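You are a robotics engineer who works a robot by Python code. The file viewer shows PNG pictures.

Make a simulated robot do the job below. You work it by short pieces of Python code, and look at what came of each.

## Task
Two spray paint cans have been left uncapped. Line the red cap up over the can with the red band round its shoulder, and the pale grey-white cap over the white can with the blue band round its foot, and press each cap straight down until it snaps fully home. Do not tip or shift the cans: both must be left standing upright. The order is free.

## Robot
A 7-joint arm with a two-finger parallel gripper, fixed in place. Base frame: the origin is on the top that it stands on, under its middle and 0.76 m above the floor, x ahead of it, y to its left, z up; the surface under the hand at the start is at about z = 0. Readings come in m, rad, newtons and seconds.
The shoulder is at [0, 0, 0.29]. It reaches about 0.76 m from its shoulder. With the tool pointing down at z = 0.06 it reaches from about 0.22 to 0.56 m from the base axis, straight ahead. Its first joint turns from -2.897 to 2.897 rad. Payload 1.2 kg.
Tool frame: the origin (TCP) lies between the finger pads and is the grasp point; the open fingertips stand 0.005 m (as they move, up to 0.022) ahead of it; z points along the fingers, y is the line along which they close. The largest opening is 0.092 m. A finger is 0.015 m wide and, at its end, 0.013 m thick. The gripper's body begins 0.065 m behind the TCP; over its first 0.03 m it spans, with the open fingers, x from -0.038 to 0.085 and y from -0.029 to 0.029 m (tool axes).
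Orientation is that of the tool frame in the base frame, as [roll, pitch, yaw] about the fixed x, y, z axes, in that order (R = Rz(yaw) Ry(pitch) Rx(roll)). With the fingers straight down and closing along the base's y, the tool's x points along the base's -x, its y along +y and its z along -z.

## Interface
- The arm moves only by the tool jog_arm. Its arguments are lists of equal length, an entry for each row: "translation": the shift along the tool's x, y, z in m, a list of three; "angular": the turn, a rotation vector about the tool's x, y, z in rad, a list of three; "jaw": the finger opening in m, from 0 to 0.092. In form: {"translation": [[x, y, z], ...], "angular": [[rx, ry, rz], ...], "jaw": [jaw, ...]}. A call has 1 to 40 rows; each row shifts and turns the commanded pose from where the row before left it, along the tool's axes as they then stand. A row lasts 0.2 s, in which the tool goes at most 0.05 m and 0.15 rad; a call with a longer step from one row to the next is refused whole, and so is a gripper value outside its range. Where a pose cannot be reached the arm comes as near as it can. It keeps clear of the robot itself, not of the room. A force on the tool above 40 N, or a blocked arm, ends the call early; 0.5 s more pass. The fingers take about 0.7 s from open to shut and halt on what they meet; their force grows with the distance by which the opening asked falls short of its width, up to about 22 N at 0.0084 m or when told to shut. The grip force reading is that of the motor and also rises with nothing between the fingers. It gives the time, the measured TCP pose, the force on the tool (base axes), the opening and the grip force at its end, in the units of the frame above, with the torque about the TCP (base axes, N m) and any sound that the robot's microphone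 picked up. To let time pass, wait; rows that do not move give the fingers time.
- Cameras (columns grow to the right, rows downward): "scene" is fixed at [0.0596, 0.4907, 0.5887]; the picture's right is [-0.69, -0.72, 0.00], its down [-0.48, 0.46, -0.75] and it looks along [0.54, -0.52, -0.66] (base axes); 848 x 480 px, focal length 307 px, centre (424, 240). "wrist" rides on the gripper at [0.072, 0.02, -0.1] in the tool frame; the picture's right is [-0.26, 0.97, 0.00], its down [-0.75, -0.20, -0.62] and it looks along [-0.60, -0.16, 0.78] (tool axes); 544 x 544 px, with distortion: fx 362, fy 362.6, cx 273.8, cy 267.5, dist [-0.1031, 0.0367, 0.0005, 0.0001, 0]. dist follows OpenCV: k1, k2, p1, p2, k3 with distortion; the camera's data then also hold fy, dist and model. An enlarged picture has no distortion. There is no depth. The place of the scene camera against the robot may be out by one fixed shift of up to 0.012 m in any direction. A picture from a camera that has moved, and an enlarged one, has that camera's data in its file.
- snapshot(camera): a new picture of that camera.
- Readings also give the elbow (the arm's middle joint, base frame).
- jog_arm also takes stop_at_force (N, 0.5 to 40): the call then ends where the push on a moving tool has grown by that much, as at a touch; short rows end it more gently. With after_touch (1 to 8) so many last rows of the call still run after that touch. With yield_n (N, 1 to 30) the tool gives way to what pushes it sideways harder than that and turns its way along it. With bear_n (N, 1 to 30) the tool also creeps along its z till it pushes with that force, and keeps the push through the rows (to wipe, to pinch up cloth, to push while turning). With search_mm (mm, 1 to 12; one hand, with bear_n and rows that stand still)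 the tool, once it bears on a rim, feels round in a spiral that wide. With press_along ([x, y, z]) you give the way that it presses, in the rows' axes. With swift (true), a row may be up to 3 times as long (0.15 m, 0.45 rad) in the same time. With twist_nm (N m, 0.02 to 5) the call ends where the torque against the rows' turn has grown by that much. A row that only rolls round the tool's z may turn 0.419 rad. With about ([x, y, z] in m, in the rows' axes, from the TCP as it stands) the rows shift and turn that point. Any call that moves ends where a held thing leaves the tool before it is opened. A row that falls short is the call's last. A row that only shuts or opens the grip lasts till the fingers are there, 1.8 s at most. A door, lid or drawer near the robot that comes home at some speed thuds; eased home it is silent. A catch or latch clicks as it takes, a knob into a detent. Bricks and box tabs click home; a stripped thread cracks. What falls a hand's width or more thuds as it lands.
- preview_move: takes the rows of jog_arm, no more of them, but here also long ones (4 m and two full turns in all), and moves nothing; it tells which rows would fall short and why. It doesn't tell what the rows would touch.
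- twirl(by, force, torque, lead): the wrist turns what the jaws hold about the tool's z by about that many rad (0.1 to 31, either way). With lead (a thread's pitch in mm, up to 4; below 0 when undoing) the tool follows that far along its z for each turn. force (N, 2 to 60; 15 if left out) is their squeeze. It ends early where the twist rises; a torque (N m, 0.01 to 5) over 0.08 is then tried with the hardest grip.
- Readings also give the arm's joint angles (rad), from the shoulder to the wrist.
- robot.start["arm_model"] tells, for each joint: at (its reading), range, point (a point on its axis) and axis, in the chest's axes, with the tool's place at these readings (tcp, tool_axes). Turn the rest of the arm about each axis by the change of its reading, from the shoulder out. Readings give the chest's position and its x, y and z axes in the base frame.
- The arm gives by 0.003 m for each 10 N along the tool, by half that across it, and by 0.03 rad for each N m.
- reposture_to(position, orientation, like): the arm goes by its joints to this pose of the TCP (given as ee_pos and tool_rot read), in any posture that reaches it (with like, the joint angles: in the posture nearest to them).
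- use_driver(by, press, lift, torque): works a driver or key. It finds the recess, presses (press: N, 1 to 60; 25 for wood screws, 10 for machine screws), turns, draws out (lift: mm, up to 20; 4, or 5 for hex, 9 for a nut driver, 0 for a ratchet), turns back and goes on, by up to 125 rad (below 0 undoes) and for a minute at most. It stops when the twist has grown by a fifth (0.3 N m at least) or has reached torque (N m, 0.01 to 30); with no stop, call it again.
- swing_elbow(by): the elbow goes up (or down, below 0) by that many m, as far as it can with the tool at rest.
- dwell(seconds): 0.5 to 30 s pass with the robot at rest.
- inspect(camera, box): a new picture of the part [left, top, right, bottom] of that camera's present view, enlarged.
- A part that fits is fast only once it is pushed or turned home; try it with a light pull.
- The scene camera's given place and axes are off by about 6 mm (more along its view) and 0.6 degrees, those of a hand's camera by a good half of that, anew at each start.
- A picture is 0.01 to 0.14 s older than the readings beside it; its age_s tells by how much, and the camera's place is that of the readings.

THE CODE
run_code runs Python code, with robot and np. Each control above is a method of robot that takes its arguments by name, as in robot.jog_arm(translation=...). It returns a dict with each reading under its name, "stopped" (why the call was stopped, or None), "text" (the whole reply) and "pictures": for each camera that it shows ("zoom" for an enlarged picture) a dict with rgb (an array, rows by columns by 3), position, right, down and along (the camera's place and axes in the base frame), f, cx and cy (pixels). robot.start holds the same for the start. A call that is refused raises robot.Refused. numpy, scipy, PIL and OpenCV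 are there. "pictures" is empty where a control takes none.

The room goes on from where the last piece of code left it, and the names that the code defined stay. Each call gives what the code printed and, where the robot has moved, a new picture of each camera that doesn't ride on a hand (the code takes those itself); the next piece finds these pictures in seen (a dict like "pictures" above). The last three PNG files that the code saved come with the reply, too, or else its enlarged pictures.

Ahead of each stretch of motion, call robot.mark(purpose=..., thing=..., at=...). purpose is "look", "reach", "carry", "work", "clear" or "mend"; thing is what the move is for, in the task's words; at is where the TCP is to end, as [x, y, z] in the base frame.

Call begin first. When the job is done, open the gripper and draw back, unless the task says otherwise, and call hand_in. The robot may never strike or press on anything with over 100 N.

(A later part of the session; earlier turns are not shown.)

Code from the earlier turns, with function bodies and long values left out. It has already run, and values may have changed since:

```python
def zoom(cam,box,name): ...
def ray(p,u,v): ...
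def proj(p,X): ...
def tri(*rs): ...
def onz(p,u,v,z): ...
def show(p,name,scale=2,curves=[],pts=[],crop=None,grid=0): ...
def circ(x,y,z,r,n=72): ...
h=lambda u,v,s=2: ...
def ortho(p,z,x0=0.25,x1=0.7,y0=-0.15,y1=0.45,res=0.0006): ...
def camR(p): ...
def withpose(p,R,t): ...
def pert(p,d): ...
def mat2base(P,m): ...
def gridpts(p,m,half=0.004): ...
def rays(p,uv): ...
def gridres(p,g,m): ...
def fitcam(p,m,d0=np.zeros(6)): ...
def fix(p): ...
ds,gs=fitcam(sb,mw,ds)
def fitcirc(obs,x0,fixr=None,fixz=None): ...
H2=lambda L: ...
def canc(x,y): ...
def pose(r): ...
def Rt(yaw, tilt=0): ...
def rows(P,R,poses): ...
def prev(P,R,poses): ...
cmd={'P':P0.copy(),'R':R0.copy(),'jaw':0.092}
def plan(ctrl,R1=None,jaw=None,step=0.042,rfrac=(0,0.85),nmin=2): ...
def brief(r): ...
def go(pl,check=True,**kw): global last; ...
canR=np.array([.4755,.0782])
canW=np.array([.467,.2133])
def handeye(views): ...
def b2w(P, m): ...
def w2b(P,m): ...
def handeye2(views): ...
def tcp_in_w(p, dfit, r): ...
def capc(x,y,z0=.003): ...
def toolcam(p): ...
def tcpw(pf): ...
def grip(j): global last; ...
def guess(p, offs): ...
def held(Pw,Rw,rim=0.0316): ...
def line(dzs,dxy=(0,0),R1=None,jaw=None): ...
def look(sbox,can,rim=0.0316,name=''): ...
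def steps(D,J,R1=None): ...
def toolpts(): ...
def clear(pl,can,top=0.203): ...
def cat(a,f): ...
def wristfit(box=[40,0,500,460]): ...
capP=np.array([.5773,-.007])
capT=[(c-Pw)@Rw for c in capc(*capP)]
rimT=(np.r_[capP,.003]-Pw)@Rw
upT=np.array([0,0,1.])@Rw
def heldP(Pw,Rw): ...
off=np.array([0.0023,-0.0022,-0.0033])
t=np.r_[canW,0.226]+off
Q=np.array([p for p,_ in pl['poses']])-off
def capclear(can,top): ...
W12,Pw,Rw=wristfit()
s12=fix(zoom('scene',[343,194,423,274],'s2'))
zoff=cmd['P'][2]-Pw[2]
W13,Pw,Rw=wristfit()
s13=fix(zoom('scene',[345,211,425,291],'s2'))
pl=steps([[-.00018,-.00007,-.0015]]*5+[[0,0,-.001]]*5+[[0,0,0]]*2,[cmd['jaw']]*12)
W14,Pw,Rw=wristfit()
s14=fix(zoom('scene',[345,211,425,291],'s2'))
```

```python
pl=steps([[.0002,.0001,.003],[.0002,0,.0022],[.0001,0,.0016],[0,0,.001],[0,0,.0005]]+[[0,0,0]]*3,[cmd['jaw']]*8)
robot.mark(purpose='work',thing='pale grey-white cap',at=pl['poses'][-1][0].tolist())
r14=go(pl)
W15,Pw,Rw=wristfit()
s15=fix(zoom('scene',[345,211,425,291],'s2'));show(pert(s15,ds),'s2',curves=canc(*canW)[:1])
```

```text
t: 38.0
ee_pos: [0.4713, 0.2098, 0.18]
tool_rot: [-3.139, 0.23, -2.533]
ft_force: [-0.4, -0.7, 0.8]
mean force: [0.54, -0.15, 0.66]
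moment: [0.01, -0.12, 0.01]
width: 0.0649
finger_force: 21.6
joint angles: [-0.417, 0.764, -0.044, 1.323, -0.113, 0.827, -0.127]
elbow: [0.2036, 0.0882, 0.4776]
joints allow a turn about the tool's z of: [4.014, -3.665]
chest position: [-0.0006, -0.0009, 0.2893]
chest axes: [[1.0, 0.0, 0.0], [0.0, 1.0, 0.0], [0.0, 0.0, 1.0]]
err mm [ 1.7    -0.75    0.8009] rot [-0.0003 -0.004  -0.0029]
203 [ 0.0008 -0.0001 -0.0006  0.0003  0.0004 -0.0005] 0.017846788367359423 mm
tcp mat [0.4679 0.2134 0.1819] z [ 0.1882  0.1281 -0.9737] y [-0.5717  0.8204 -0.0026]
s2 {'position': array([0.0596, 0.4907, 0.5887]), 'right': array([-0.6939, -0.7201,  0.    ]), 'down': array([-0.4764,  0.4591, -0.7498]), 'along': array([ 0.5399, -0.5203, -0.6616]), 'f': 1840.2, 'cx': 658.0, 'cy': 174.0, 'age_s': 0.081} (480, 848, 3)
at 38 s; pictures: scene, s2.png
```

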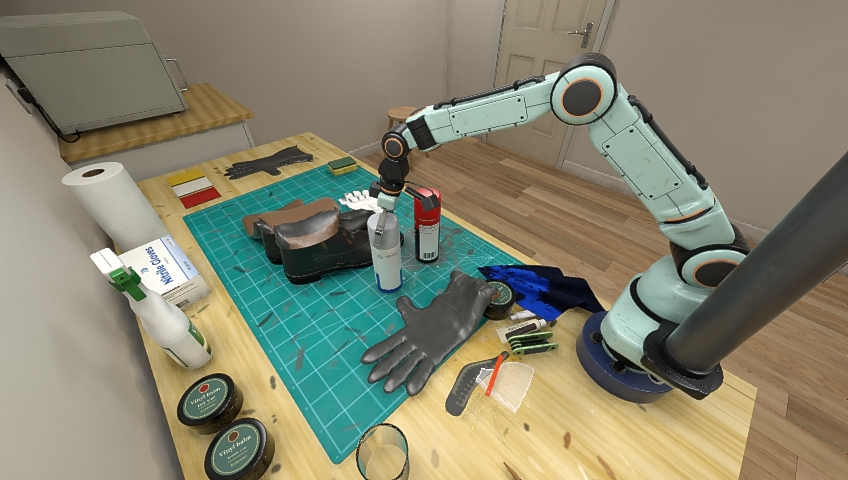

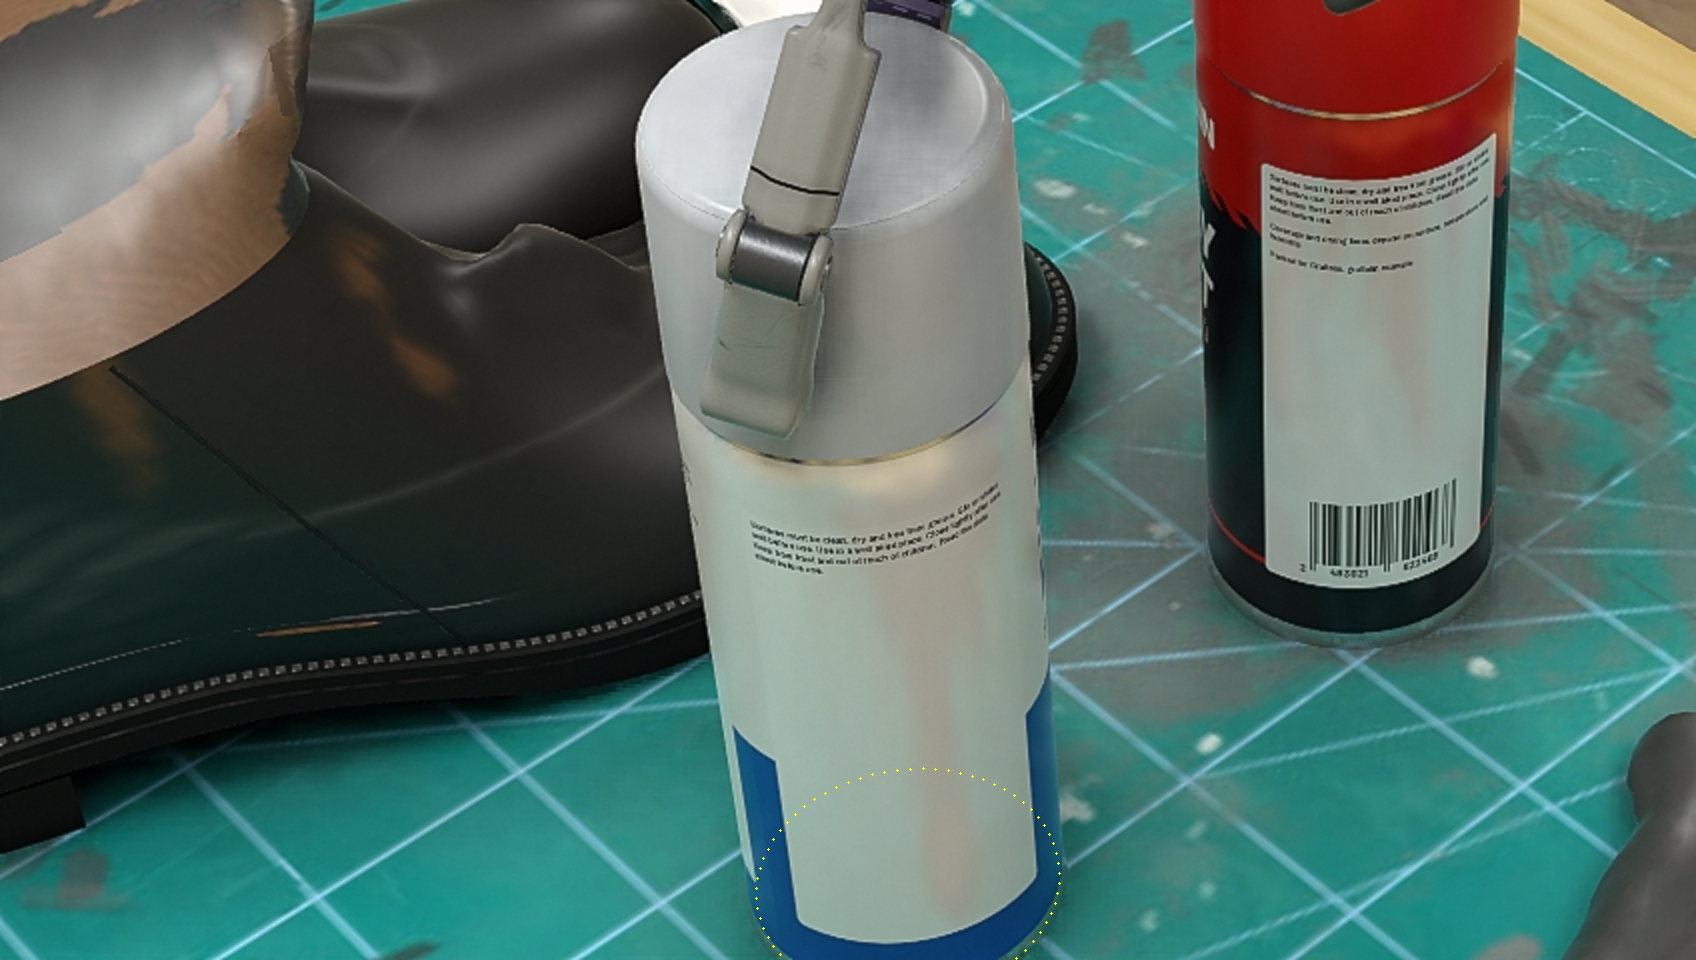

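```python
pl=steps([[.0002,0,.0008],[.0001,0,.0006]]+[[0,0,0]]*3,[cmd['jaw']]*5)
robot.mark(purpose='work',thing='pale grey-white cap',at=pl['poses'][-1][0].tolist())
r15=go(pl)
W16,Pw,Rw=wristfit()
fz=r15['mean force'][2]
if fz<-0.9 and Pw[2]<0.1826:
    t=cmd['P']+[-.04,-.025,.14]
    robot.mark(purpose='clear',thing='pale grey-white cap',at=t.tolist())
    grip(0.09)
    go(plan([cmd['P']+[0,0,.09],t],step=0.036))
s16=fix(zoom('scene',[355,180,465,300],'s2'));S16=pert(s16,ds)
show(S16,'s2',curves=[circ(*canW,.003,.032),circ(*canR,.003,.032),capc(*canW,.1495)[1],capc(*canR,.1495)[1]])
W17,Pw,Rw=wristfit([0,0,544,544]);show(W17,'w2',curves=[capc(*canW,.1495)[1],capc(*canR,.1495)[1]])
```

```text
t: 39.1
ee_pos: [0.4716, 0.2098, 0.18]
tool_rot: [-3.139, 0.23, -2.533]
ft_force: [0.2, -0.3, -2.4]
mean force: [0.64, 0.1, -2.04]
moment: [0.01, -0.12, 0.02]
width: 0.0649
finger_force: 21.7
joint angles: [-0.417, 0.766, -0.044, 1.319, -0.113, 0.829, -0.129]
elbow: [0.2036, 0.0882, 0.4776]
joints allow a turn about the tool's z of: [4.014, -3.665]
chest position: [-0.0006, -0.0009, 0.2893]
chest axes: [[1.0, 0.0, 0.0], [0.0, 1.0, 0.0], [0.0, 0.0, 1.0]]
err mm [ 1.7    -0.75   -0.5991] rot [-0.0003 -0.004  -0.0029]
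200 [ 0.0009  0.0001 -0.0007  0.0013  0.0004 -0.0013] 0.01753877254370706 mm
tcp mat [0.4681 0.2134 0.182 ] z [ 0.1875  0.1273 -0.974 ] y [-0.5722  0.8201 -0.003 ]
t: 39.9
ee_pos: [0.4717, 0.2114, 0.1818]
tool_rot: [-3.139, 0.23, -2.533]
ft_force: [0.4, 0.3, 0.9]
mean force: [0.2, -0.01, -1.38]
moment: [-0.01, 0.03, -0.02]
width: 0.09
finger_force: 0.1
joint angles: [-0.417, 0.764, -0.044, 1.318, -0.113, 0.831, -0.127]
elbow: [0.2014, 0.0902, 0.4791]
joints allow a turn about the tool's z of: [4.014, -3.665]
chest position: [-0.0006, -0.0009, 0.2893]
chest axes: [[1.0, 0.0, 0.0], [0.0, 1.0, 0.0], [0.0, 0.0, 1.0]]
t: 42.0
ee_pos: [0.4311, 0.1857, 0.3222]
tool_rot: [-3.139, 0.23, -2.533]
ft_force: [1.1, 0.4, -0.1]
moment: [0.0, 0.01, -0.01]
width: 0.09
finger_force: 0.1
joint angles: [-0.379, 0.459, -0.016, 1.307, -0.141, 1.148, -0.106]
elbow: [0.1454, 0.0554, 0.5362]
joints allow a turn about the tool's z of: [4.189, -3.665]
chest position: [-0.0006, -0.0009, 0.2893]
chest axes: [[1.0, 0.0, 0.0], [0.0, 1.0, 0.0], [0.0, 0.0, 1.0]]
err mm [1.2    0.15   1.6009] rot [-0.0003 -0.004  -0.0029]
s2 {'position': array([0.0596, 0.4907, 0.5887]), 'right': array([-0.6939, -0.7201,  0.    ]), 'down': array([-0.4764,  0.4591, -0.7498]), 'along': array([ 0.5399, -0.5203, -0.6616]), 'f': 1226.8, 'cx': 480.0, 'cy': 240.0, 'age_s': 0.104} (480, 848, 3)
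511 [-0.0001 -0.     -0.0002  0.0012  0.0003 -0.0014] 0.02785804284696769 mm
tcp mat [0.4282 0.1886 0.3238] z [ 0.1876  0.1272 -0.974 ] y [-0.5722  0.8201 -0.0031]
at 42 s; pictures: scene, s2.png, w2.png
```

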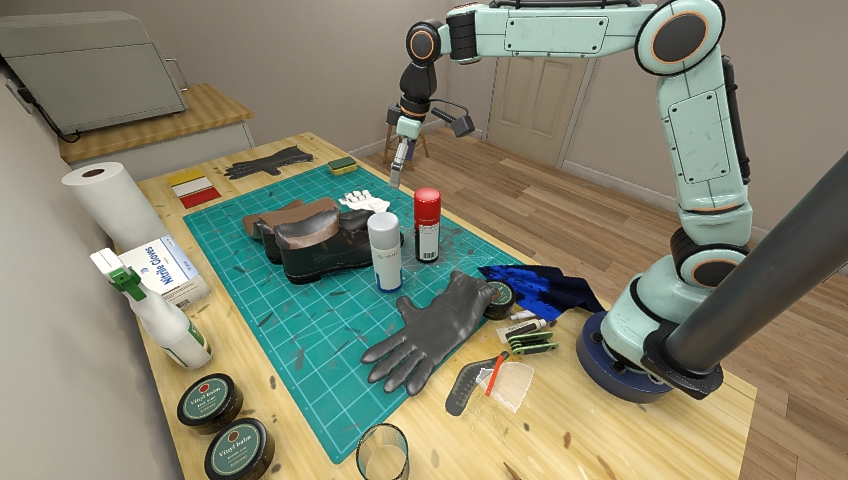

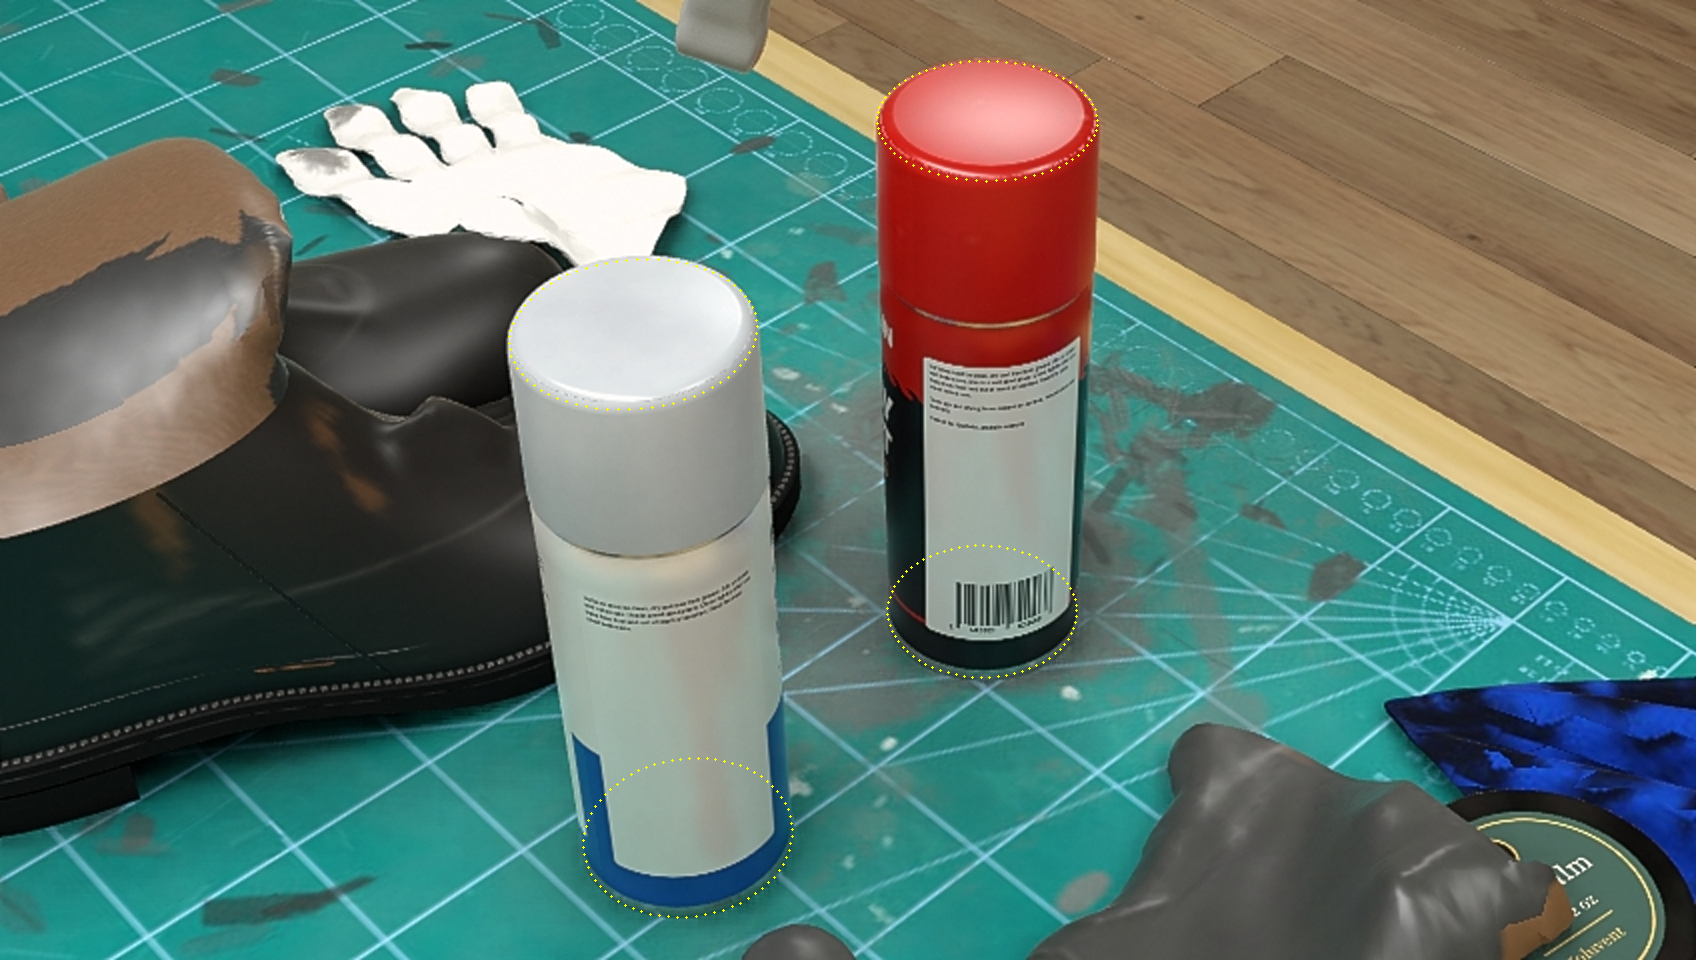

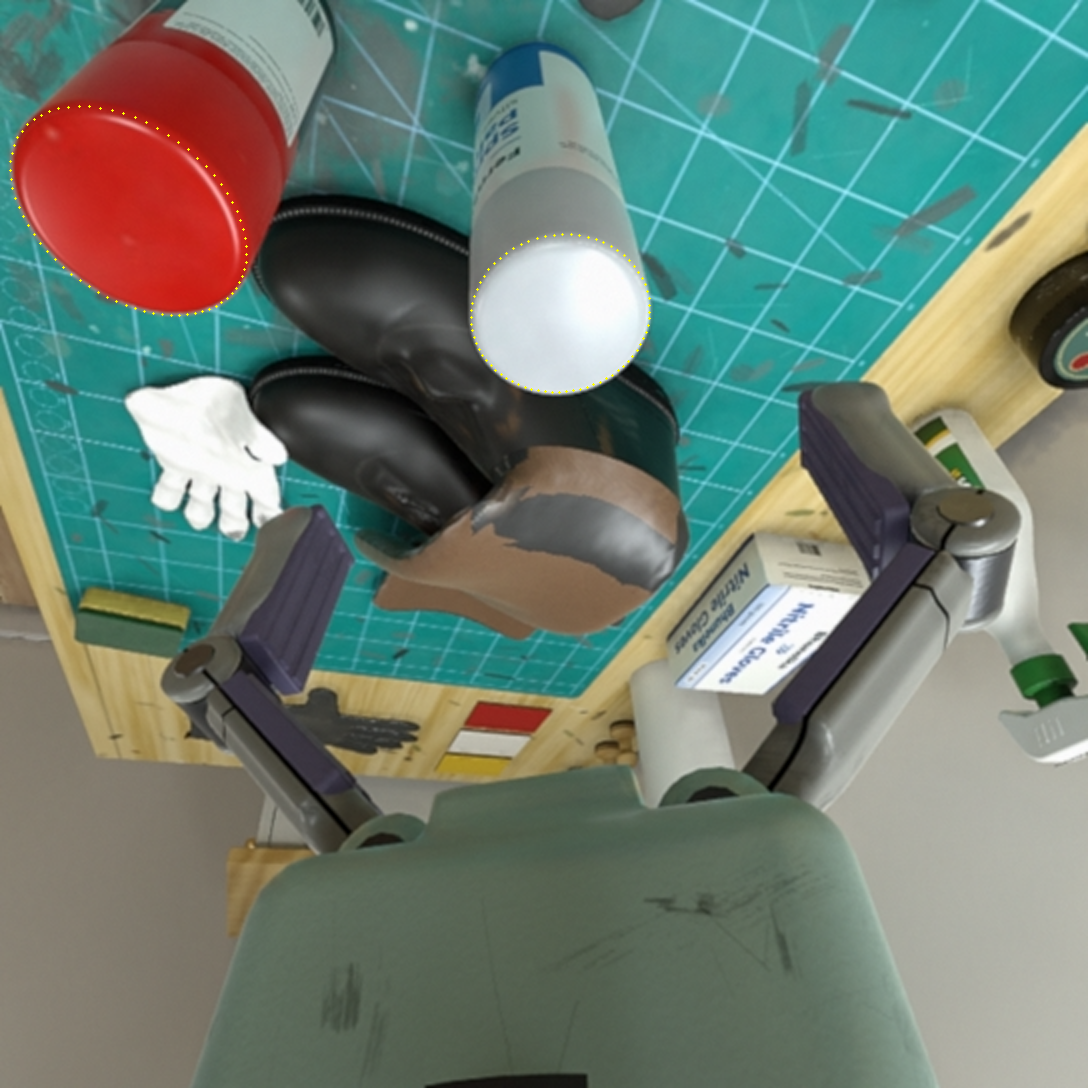

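Request:
hand_in()

```text
Handed in.
```

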